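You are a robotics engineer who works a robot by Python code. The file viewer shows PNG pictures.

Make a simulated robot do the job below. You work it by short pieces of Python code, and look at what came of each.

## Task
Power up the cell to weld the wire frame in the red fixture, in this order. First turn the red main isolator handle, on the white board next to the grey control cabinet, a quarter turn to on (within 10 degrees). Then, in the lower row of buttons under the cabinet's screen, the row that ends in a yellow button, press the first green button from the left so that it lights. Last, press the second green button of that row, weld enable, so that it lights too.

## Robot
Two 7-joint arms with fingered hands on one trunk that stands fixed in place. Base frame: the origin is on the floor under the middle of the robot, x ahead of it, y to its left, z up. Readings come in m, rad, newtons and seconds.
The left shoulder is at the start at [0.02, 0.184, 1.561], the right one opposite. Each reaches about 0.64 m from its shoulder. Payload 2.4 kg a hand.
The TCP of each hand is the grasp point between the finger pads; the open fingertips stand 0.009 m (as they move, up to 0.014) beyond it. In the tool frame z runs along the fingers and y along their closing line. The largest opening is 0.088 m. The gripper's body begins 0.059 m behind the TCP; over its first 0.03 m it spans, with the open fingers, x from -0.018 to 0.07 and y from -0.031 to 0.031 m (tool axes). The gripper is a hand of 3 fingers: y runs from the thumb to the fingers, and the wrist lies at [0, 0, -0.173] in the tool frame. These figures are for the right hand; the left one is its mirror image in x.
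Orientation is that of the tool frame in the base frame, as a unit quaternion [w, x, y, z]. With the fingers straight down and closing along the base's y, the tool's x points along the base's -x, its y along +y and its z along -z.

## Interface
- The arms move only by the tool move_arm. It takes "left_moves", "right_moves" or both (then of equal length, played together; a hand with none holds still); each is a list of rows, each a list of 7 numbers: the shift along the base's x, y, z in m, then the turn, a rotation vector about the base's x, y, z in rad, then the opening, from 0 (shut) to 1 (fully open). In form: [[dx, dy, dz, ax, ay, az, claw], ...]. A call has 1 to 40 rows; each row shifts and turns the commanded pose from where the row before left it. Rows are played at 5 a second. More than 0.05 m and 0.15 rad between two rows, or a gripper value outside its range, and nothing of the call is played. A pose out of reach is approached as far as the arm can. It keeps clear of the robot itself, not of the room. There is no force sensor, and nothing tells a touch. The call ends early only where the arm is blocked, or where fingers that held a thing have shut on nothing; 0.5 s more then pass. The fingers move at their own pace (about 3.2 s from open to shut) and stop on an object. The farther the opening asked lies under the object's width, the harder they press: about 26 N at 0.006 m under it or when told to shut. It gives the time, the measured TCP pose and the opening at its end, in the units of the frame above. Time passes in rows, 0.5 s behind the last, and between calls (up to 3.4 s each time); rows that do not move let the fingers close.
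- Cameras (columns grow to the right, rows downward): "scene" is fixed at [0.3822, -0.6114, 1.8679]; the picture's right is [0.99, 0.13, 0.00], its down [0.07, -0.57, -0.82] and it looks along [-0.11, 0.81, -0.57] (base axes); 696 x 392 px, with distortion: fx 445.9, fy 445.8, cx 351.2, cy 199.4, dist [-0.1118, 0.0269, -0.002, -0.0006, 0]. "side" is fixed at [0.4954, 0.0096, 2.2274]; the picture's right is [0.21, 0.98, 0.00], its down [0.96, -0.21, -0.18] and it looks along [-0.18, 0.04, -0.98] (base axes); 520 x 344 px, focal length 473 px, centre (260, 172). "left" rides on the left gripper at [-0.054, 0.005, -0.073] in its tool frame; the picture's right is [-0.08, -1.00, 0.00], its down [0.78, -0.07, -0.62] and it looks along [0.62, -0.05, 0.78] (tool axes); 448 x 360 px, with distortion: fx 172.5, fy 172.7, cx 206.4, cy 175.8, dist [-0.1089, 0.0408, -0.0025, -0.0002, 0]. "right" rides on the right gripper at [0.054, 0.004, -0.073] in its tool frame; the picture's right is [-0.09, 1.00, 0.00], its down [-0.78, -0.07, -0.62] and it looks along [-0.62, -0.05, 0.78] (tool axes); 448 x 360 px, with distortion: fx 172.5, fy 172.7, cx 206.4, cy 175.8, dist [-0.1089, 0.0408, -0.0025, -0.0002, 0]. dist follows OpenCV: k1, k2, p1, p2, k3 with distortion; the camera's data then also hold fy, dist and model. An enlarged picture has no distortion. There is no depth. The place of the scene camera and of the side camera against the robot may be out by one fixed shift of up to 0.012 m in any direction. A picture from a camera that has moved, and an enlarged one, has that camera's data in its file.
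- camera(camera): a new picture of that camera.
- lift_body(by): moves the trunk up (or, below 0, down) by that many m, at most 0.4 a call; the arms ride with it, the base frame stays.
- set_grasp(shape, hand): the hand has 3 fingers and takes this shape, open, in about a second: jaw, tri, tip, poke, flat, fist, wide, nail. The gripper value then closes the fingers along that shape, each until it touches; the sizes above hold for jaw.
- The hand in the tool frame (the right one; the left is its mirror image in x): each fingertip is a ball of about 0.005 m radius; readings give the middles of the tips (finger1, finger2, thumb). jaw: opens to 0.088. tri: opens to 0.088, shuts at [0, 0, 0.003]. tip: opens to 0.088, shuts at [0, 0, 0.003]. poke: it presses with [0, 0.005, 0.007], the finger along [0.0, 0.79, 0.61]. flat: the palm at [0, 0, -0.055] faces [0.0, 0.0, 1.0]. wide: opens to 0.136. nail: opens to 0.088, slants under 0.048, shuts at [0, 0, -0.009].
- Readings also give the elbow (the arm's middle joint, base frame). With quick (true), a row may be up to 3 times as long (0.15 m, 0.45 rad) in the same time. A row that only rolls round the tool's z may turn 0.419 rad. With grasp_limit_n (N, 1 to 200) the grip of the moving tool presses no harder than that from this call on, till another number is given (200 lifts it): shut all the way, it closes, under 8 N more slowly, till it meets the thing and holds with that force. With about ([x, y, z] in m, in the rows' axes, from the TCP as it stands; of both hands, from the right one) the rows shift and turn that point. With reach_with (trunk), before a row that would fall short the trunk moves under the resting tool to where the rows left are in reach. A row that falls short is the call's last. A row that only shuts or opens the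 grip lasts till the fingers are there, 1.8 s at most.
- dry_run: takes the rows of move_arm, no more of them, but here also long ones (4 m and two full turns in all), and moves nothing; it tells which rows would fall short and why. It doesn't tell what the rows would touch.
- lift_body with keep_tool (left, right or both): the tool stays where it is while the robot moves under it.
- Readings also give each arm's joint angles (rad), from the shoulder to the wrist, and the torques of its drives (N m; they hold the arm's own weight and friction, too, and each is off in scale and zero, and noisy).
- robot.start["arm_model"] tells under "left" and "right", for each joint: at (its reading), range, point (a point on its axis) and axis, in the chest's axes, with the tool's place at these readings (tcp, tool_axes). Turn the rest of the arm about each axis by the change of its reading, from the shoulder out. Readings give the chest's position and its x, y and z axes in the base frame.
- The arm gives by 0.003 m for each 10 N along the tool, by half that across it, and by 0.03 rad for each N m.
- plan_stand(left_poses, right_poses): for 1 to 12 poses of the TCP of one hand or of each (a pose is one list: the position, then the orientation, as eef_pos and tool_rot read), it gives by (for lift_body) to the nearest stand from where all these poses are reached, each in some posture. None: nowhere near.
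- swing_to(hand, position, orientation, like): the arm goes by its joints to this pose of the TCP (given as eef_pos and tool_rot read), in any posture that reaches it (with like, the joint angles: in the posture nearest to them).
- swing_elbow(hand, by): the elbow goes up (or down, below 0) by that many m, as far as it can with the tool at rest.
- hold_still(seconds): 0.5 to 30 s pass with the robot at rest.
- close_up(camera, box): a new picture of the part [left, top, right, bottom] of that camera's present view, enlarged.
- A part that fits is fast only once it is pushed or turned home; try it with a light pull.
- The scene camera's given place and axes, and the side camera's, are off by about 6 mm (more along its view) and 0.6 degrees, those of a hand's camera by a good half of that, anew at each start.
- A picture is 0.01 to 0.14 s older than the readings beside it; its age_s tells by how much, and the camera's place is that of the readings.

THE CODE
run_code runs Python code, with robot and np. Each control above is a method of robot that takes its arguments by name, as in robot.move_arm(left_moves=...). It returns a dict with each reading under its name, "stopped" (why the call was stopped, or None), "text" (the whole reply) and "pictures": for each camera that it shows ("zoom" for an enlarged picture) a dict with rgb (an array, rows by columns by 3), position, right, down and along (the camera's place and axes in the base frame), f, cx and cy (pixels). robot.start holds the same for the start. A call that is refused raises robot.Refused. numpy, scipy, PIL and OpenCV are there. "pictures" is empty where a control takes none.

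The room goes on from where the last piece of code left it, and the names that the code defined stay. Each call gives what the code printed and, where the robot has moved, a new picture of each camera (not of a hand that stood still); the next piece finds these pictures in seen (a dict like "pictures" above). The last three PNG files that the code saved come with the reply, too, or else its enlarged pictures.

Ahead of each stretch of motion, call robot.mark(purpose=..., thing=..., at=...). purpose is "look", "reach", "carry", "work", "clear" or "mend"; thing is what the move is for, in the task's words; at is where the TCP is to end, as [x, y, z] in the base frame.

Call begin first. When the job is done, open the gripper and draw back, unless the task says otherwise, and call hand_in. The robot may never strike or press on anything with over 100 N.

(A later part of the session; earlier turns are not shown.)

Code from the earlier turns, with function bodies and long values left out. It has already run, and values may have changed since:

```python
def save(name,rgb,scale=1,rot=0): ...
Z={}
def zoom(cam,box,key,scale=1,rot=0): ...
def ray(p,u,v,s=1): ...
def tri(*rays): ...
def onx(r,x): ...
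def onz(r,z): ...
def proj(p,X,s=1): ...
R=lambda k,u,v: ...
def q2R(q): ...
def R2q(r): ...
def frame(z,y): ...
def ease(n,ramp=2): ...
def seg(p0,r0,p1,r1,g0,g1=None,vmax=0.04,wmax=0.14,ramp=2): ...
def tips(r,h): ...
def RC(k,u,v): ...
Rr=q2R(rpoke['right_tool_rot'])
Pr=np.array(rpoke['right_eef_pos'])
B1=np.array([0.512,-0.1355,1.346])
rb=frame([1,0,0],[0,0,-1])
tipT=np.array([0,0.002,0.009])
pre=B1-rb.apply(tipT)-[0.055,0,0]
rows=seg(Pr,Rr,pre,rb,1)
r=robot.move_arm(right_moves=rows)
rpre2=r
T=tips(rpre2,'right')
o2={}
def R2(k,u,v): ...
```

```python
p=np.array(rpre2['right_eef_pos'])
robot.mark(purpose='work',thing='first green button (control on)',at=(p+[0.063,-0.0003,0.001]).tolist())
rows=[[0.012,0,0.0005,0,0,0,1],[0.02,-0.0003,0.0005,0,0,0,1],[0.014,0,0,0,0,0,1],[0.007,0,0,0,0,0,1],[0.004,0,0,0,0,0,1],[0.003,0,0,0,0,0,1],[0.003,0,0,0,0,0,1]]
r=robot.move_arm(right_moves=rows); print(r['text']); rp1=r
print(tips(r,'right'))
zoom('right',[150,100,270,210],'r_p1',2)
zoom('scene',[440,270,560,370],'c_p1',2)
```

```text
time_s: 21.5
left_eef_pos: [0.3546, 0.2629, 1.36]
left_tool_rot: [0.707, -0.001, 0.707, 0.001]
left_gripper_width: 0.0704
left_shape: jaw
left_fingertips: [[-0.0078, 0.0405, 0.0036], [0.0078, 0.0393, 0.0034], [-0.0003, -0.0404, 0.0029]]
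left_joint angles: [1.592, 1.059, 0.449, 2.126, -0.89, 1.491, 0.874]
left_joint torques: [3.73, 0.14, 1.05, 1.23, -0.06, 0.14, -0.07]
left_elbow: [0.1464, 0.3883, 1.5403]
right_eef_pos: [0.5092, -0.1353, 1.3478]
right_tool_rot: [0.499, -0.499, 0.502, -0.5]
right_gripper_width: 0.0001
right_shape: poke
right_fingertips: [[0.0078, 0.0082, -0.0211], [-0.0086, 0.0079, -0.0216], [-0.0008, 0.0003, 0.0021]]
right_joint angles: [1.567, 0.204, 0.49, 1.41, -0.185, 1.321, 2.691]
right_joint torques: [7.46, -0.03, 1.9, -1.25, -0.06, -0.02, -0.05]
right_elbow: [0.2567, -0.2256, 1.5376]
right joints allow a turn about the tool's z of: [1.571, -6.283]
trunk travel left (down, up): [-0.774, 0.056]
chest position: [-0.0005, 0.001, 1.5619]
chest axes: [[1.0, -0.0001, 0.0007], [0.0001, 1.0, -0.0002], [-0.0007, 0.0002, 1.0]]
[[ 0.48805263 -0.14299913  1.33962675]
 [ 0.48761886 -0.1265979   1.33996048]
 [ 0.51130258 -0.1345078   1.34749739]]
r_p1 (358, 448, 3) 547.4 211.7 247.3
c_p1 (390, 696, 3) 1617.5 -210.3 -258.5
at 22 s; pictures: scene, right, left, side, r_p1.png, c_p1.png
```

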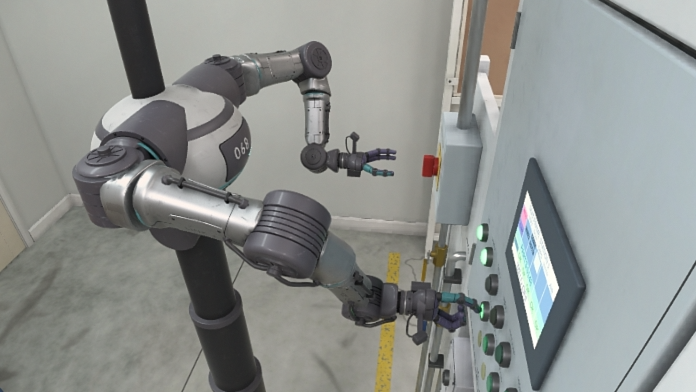

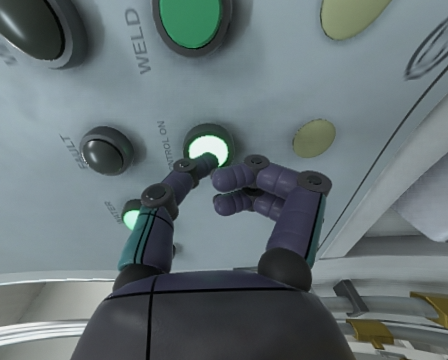

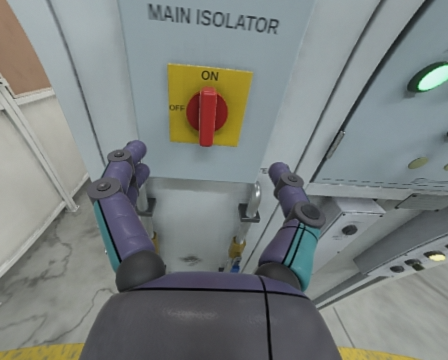

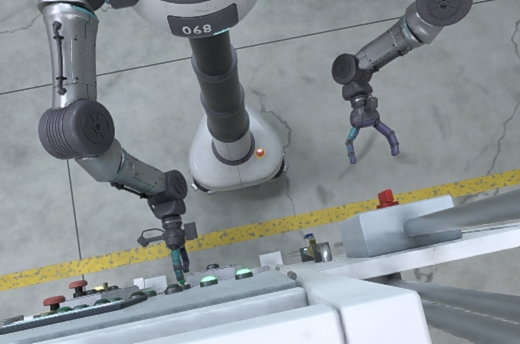

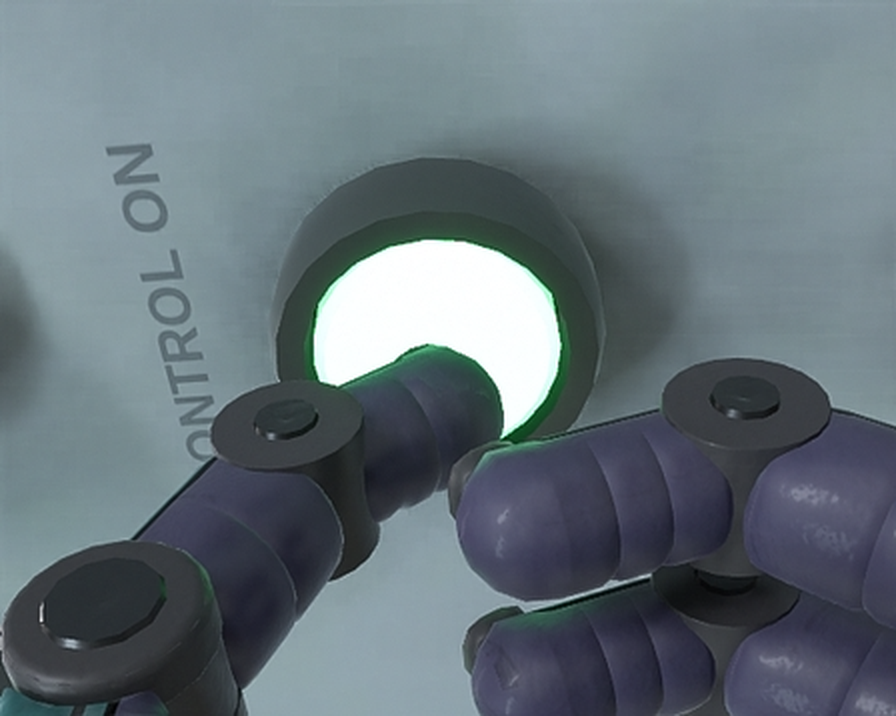

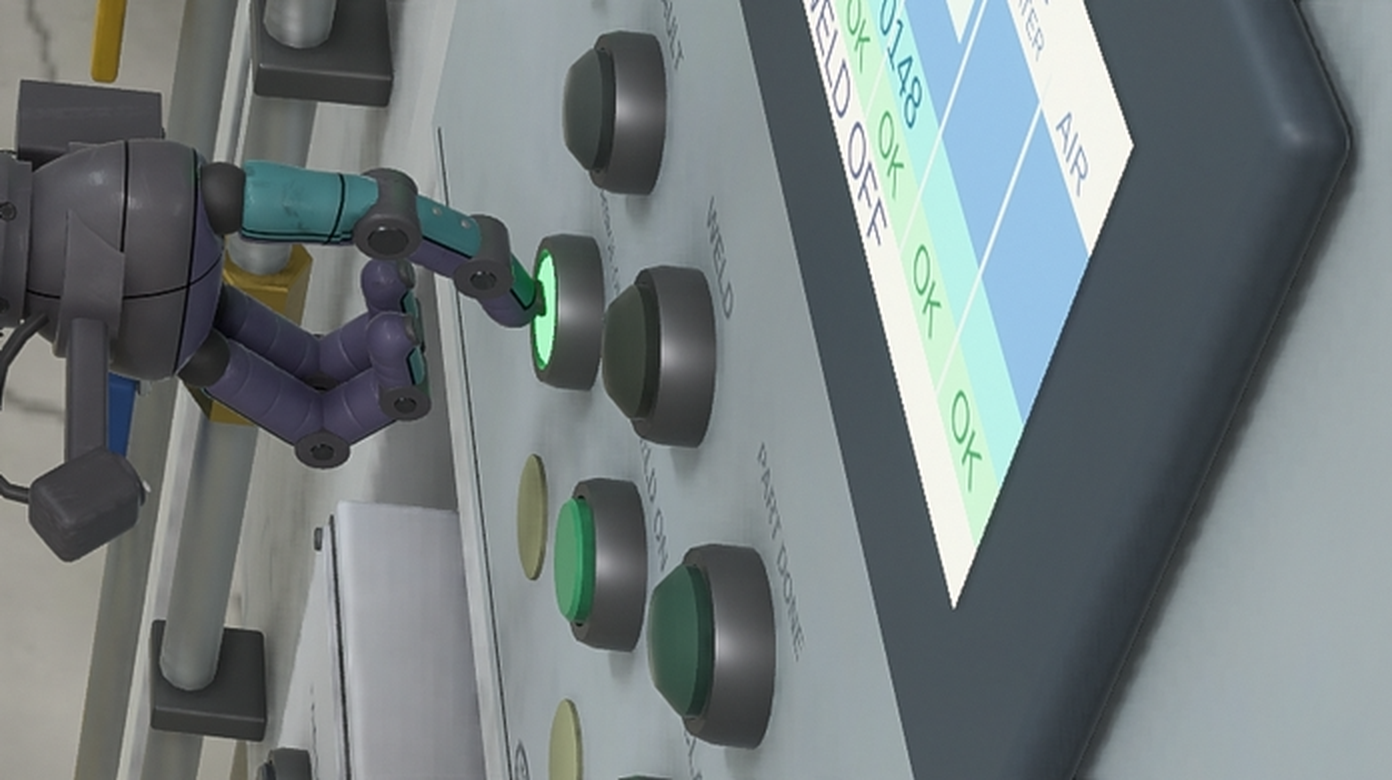

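```python
robot.mark(purpose='reach',thing='second green button (weld enable)',at=[0.487,-0.198,1.3485])
rows=[[-0.010,0,0,0,0,0,1],[-0.012,-0.004,0,0,0,0,1],[-0.005,-0.018,0,0,0,0,1],[0,-0.024,0,0,0,0,1],[0.004,-0.0165,0,0,0,0,1]]
r=robot.move_arm(right_moves=rows); print(r['text']); rp2=r
print(tips(r,'right'))
zoom('right',[140,90,280,220],'r_p2',2)
zoom('scene',[440,280,560,380],'c_p2',2)
```

```text
time_s: 22.9
left_eef_pos: [0.3546, 0.2626, 1.3594]
left_tool_rot: [0.707, -0.001, 0.707, 0.001]
left_gripper_width: 0.0704
left_shape: jaw
left_fingertips: [[-0.0078, 0.0405, 0.0036], [0.0078, 0.0393, 0.0034], [-0.0003, -0.0404, 0.0029]]
left_joint angles: [1.602, 1.066, 0.447, 2.133, -0.89, 1.485, 0.869]
left_joint torques: [3.29, -0.29, 1.06, 1.03, -0.05, 0.22, -0.05]
left_elbow: [0.148, 0.3861, 1.5385]
right_eef_pos: [0.4872, -0.1993, 1.3484]
right_tool_rot: [0.499, -0.5, 0.501, -0.5]
right_gripper_width: 0.0001
right_shape: poke
right_fingertips: [[0.0078, 0.0082, -0.0211], [-0.0086, 0.0079, -0.0216], [0.0, -0.0005, 0.0031]]
right_joint angles: [1.621, 0.414, 0.417, 1.571, -0.36, 1.36, 2.752]
right_joint torques: [7.18, -0.01, 1.76, -0.56, -0.1, 0.29, -0.06]
right_elbow: [0.2456, -0.2705, 1.5462]
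right joints allow a turn about the tool's z of: [1.396, -6.283]
trunk travel left (down, up): [-0.774, 0.056]
chest position: [0.0006, 0.0009, 1.5595]
chest axes: [[1.0, 0.0, -0.0002], [0.0, 1.0, 0.0], [0.0002, 0.0, 1.0]]
[[ 0.46606808 -0.20705777  1.34024223]
 [ 0.46560149 -0.1906568   1.3405432 ]
 [ 0.49030099 -0.1993062   1.3488938 ]]
r_p2 (358, 448, 3) 459.8 213.5 237.1
c_p2 (390, 696, 3) 1606.9 -207.6 -293.5
at 23 s; pictures: scene, right, left, side, r_p2.png, c_p2.png
```

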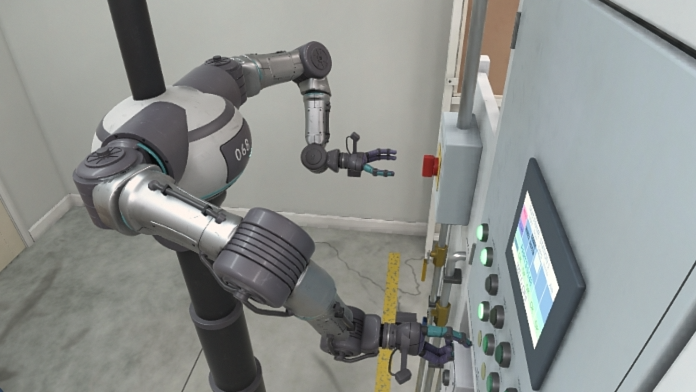

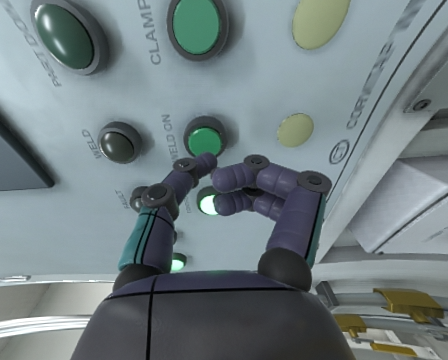

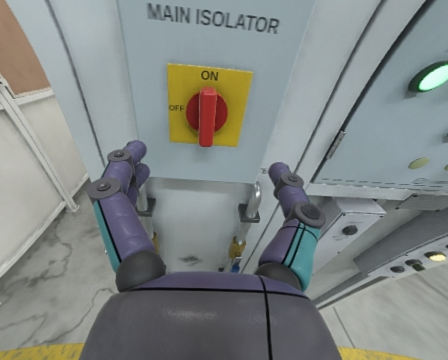

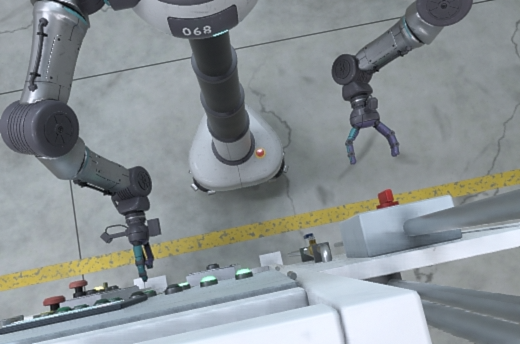

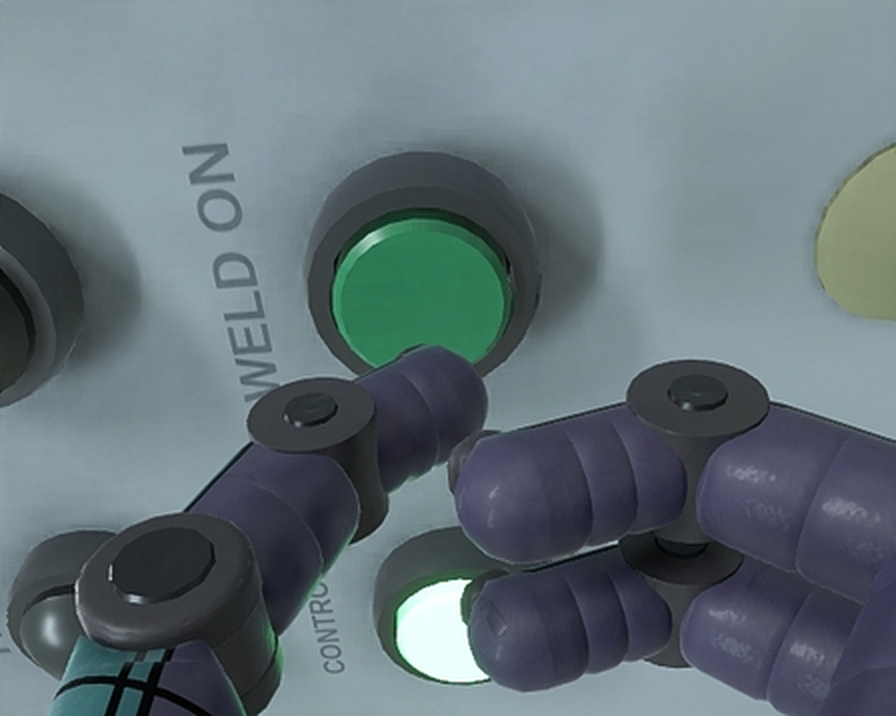

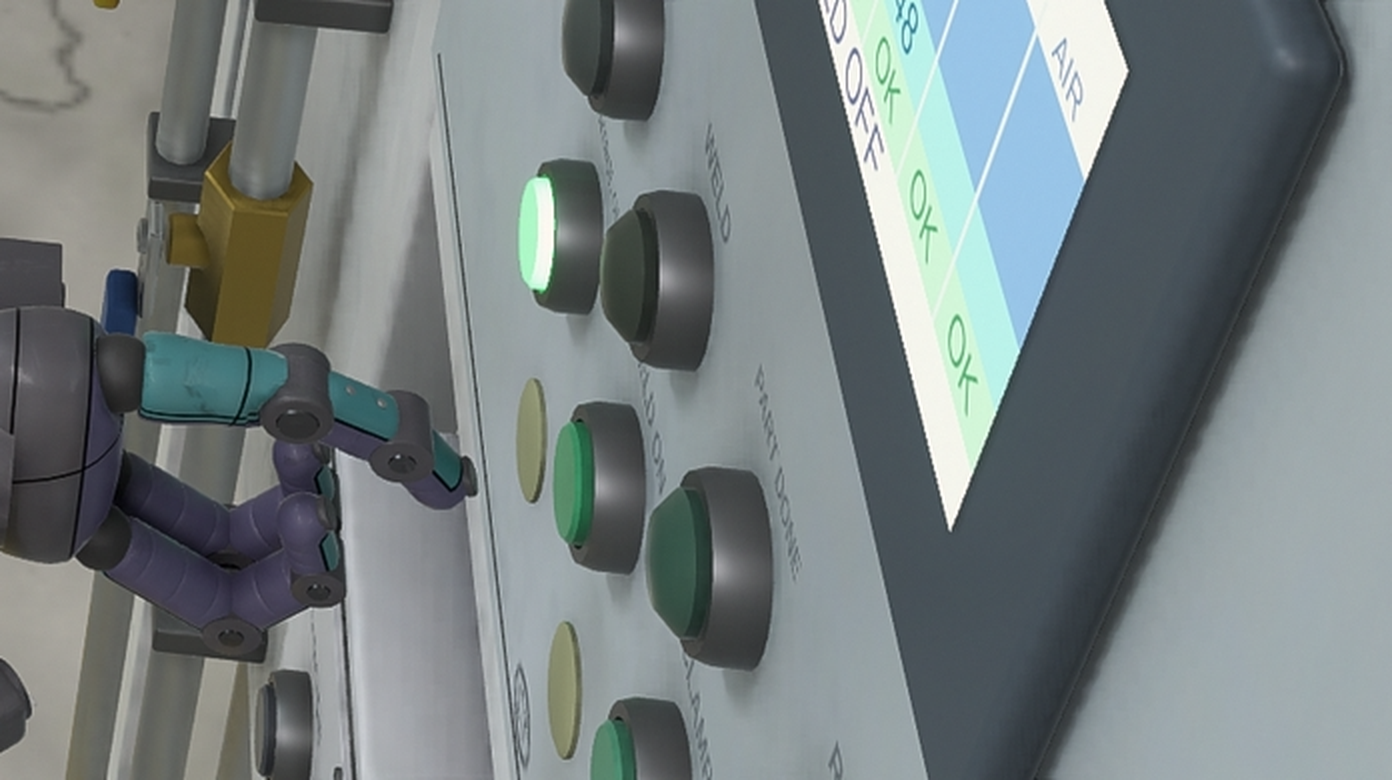

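```python
robot.mark(purpose='work',thing='second green button (weld enable)',at=[0.510,-0.1985,1.3485])
rows=[[0.007,0.0003,0,0,0,0,1],[0.006,0,0,0,0,0,1],[0.004,0,0,0,0,0,1],[0.003,0,0,0,0,0,1],[0.003,0,0,0,0,0,1]]
r=robot.move_arm(right_moves=rows); print(r['text']); rp3=r
zoom('scene',[440,280,560,380],'c_p3',2)
```

```text
time_s: 24.3
left_eef_pos: [0.354, 0.263, 1.3604]
left_tool_rot: [0.707, -0.001, 0.707, 0.001]
left_gripper_width: 0.0704
left_shape: jaw
left_fingertips: [[-0.0078, 0.0405, 0.0036], [0.0078, 0.0393, 0.0034], [-0.0003, -0.0404, 0.0029]]
left_joint angles: [1.595, 1.061, 0.449, 2.128, -0.89, 1.489, 0.873]
left_joint torques: [4.11, 0.49, 1.04, 1.22, -0.07, 0.15, -0.07]
left_elbow: [0.1487, 0.3906, 1.5394]
right_eef_pos: [0.5081, -0.1967, 1.348]
right_tool_rot: [0.499, -0.5, 0.501, -0.5]
right_gripper_width: 0.0001
right_shape: poke
right_fingertips: [[0.0078, 0.0082, -0.0211], [-0.0086, 0.0079, -0.0216], [-0.0004, 0.0008, 0.0021]]
right_joint angles: [1.566, 0.415, 0.504, 1.431, -0.38, 1.248, 2.728]
right_joint torques: [7.43, -0.19, 2.35, -1.15, -0.15, -0.03, -0.05]
right_elbow: [0.2444, -0.2708, 1.5363]
right joints allow a turn about the tool's z of: [1.396, -6.283]
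trunk travel left (down, up): [-0.774, 0.056]
chest position: [-0.0016, 0.0006, 1.5605]
chest axes: [[1.0, -0.0002, 0.0008], [0.0002, 1.0, 0.0001], [-0.0008, -0.0001, 1.0]]
c_p3 (390, 696, 3) 1606.9 -207.6 -293.5
at 24 s; pictures: scene, right, left, side, c_p3.png
```

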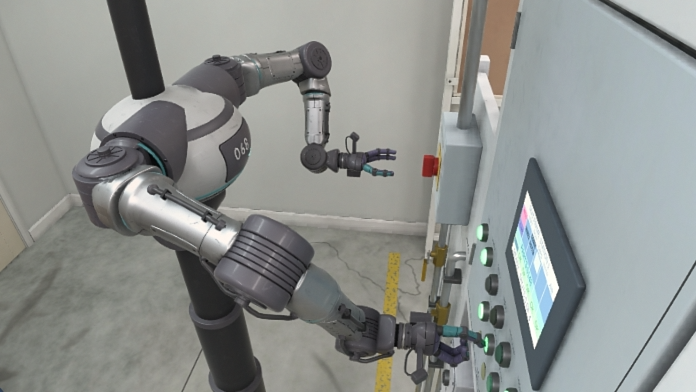

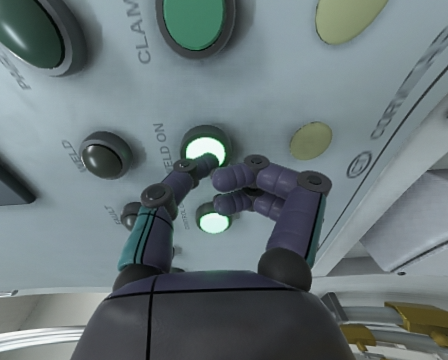

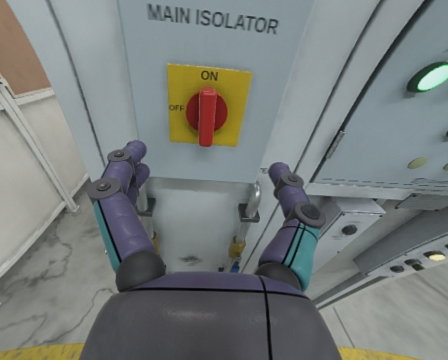

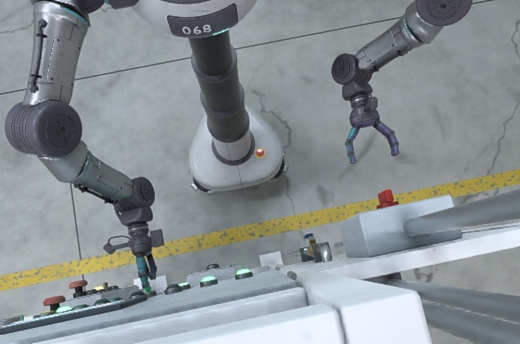

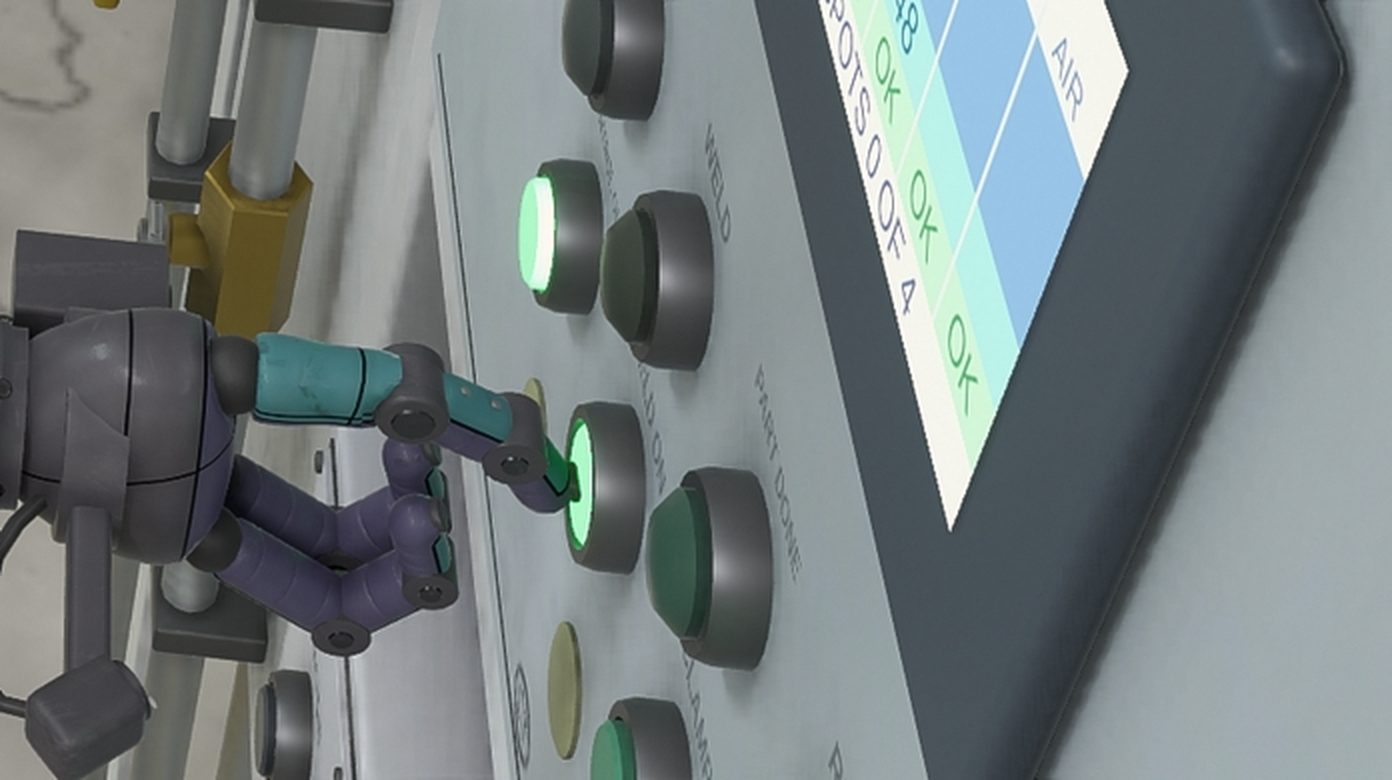

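```python
p=np.array(rp3['right_eef_pos']); back=p+[-0.11,0,0]
rows=seg(p,rb,back,rb,1,vmax=0.03)
d=robot.dry_run(right_moves=rows); print(d['text'])
if 'every row is in reach' in d['text']:
    robot.mark(purpose='clear',thing='second green button (weld enable)',at=back.tolist())
    r=robot.move_arm(right_moves=rows)
    r=robot.set_grasp(shape='jaw',hand='right'); print(r['text'])
    zoom('scene',[440,180,600,392],'c_end',2)
    zoom('left',[150,50,280,170],'l_end',2)
```

```text
every row is in reach
right fingertips at the last pose, as now bent (base frame): [[0.38, -0.205, 1.34], [0.379, -0.189, 1.34], [0.403, -0.198, 1.347]]
time_s: 26.8
left_eef_pos: [0.3553, 0.2635, 1.3593]
left_tool_rot: [0.707, -0.001, 0.708, 0.001]
left_gripper_width: 0.0704
left_shape: jaw
left_fingertips: [[-0.0078, 0.0405, 0.0036], [0.0078, 0.0393, 0.0034], [-0.0003, -0.0404, 0.0029]]
left_joint angles: [1.595, 1.061, 0.449, 2.128, -0.89, 1.489, 0.873]
left_joint torques: [3.78, 0.26, 1.07, 1.07, -0.05, 0.16, -0.07]
left_elbow: [0.1487, 0.3906, 1.5394]
right_eef_pos: [0.4024, -0.1982, 1.3478]
right_tool_rot: [0.499, -0.5, 0.502, -0.499]
right_gripper_width: 0.0875
right_shape: jaw
right_fingertips: [[0.0084, 0.0475, 0.0044], [-0.0076, 0.0464, 0.0049], [0.0, -0.0485, 0.0037]]
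right_joint angles: [1.6, 0.569, 0.417, 1.97, -0.499, 1.672, 2.588]
right_joint torques: [5.91, 0.04, 1.8, 0.05, -0.16, 0.27, -0.06]
right_elbow: [0.227, -0.304, 1.5454]
trunk travel left (down, up): [-0.774, 0.056]
chest position: [0.0, 0.0001, 1.5607]
chest axes: [[1.0, 0.0, -0.0002], [0.0, 1.0, 0.0], [0.0002, 0.0, 1.0]]
c_end (390, 696, 3) 773.4 41.6 34.2
l_end (358, 448, 3) 486.1 197.7 374.5
at 27 s; pictures: scene, right, left, side, c_end.png, l_end.png
```

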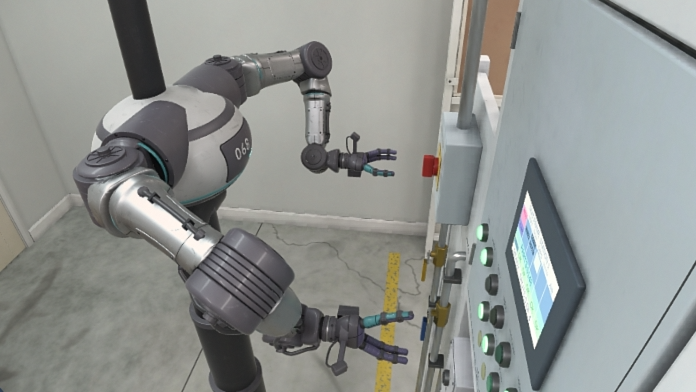

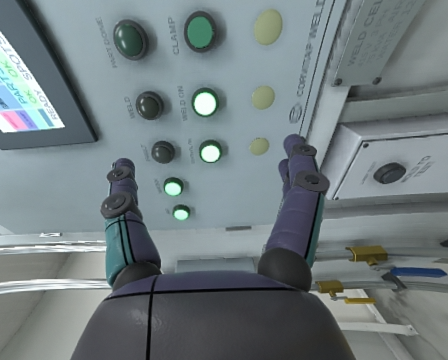

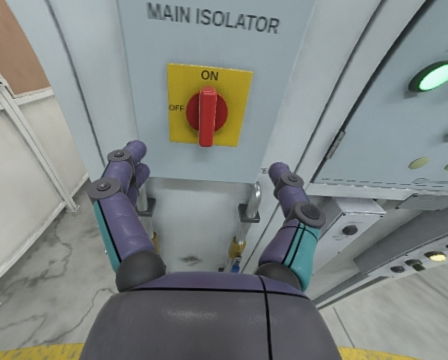

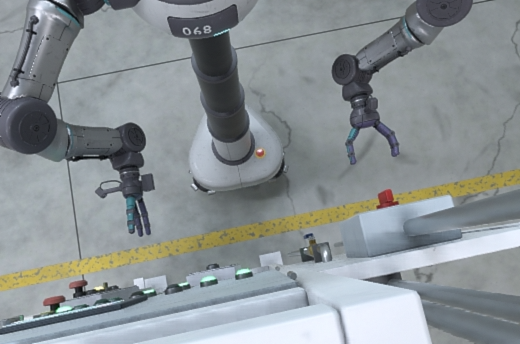

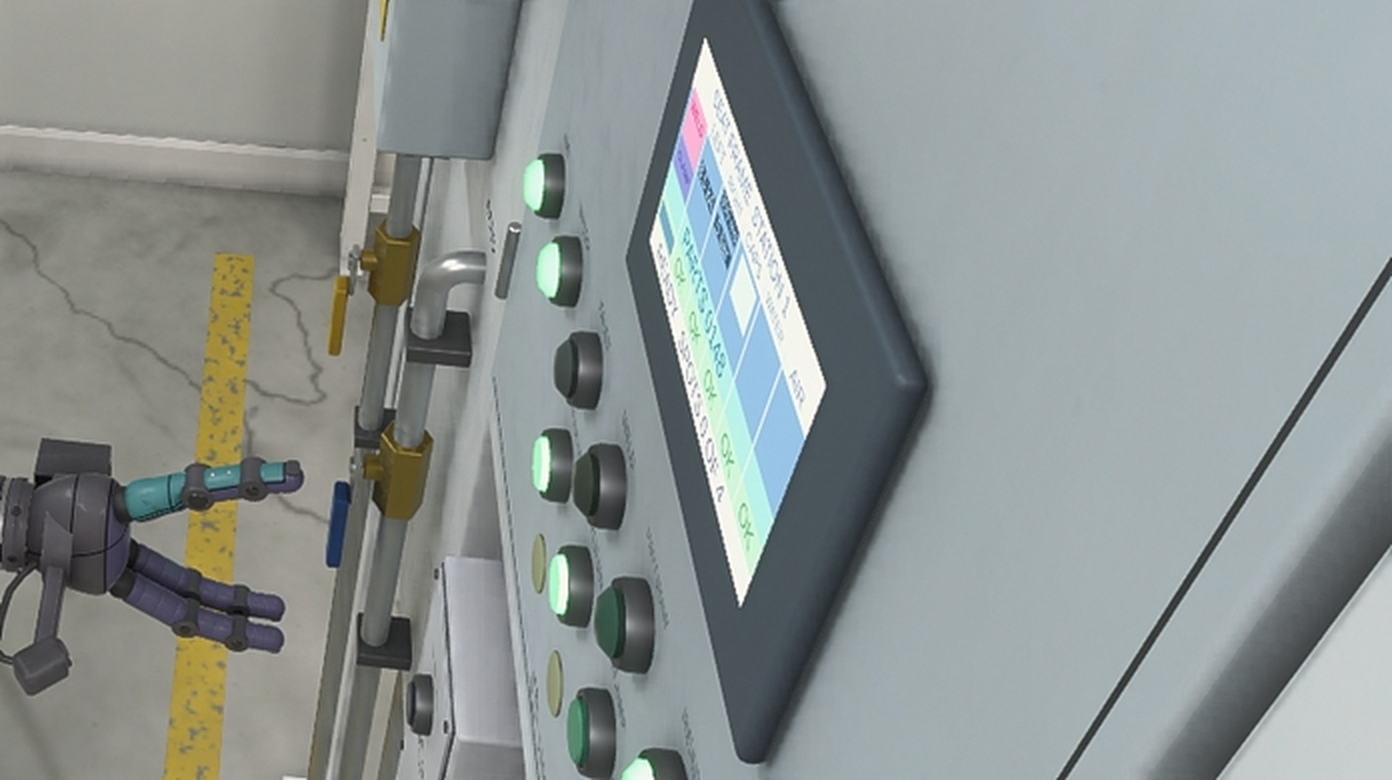

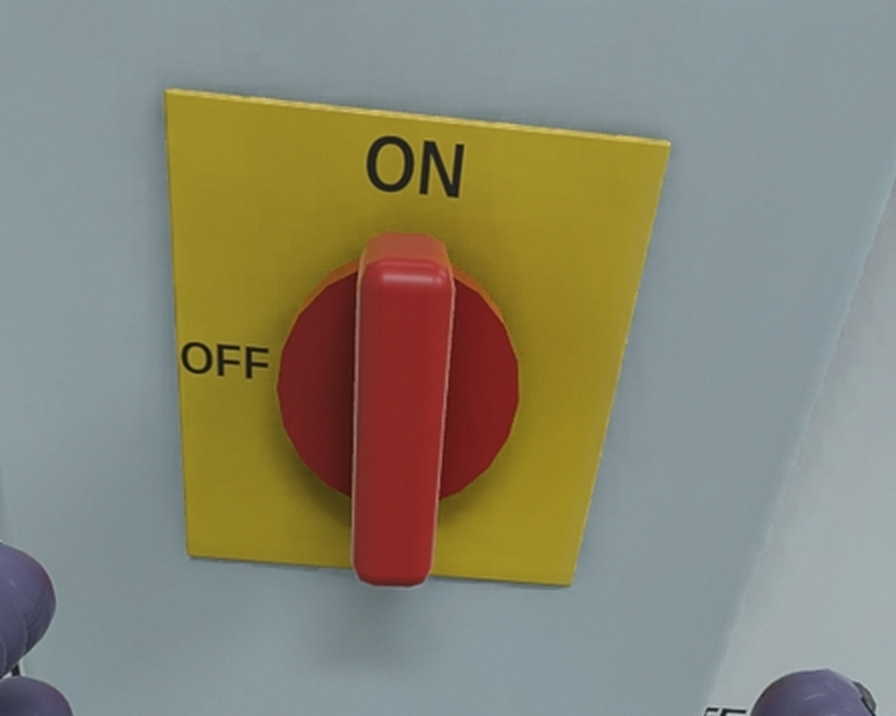

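Request:
hand_in()

```text
Handed in.
```

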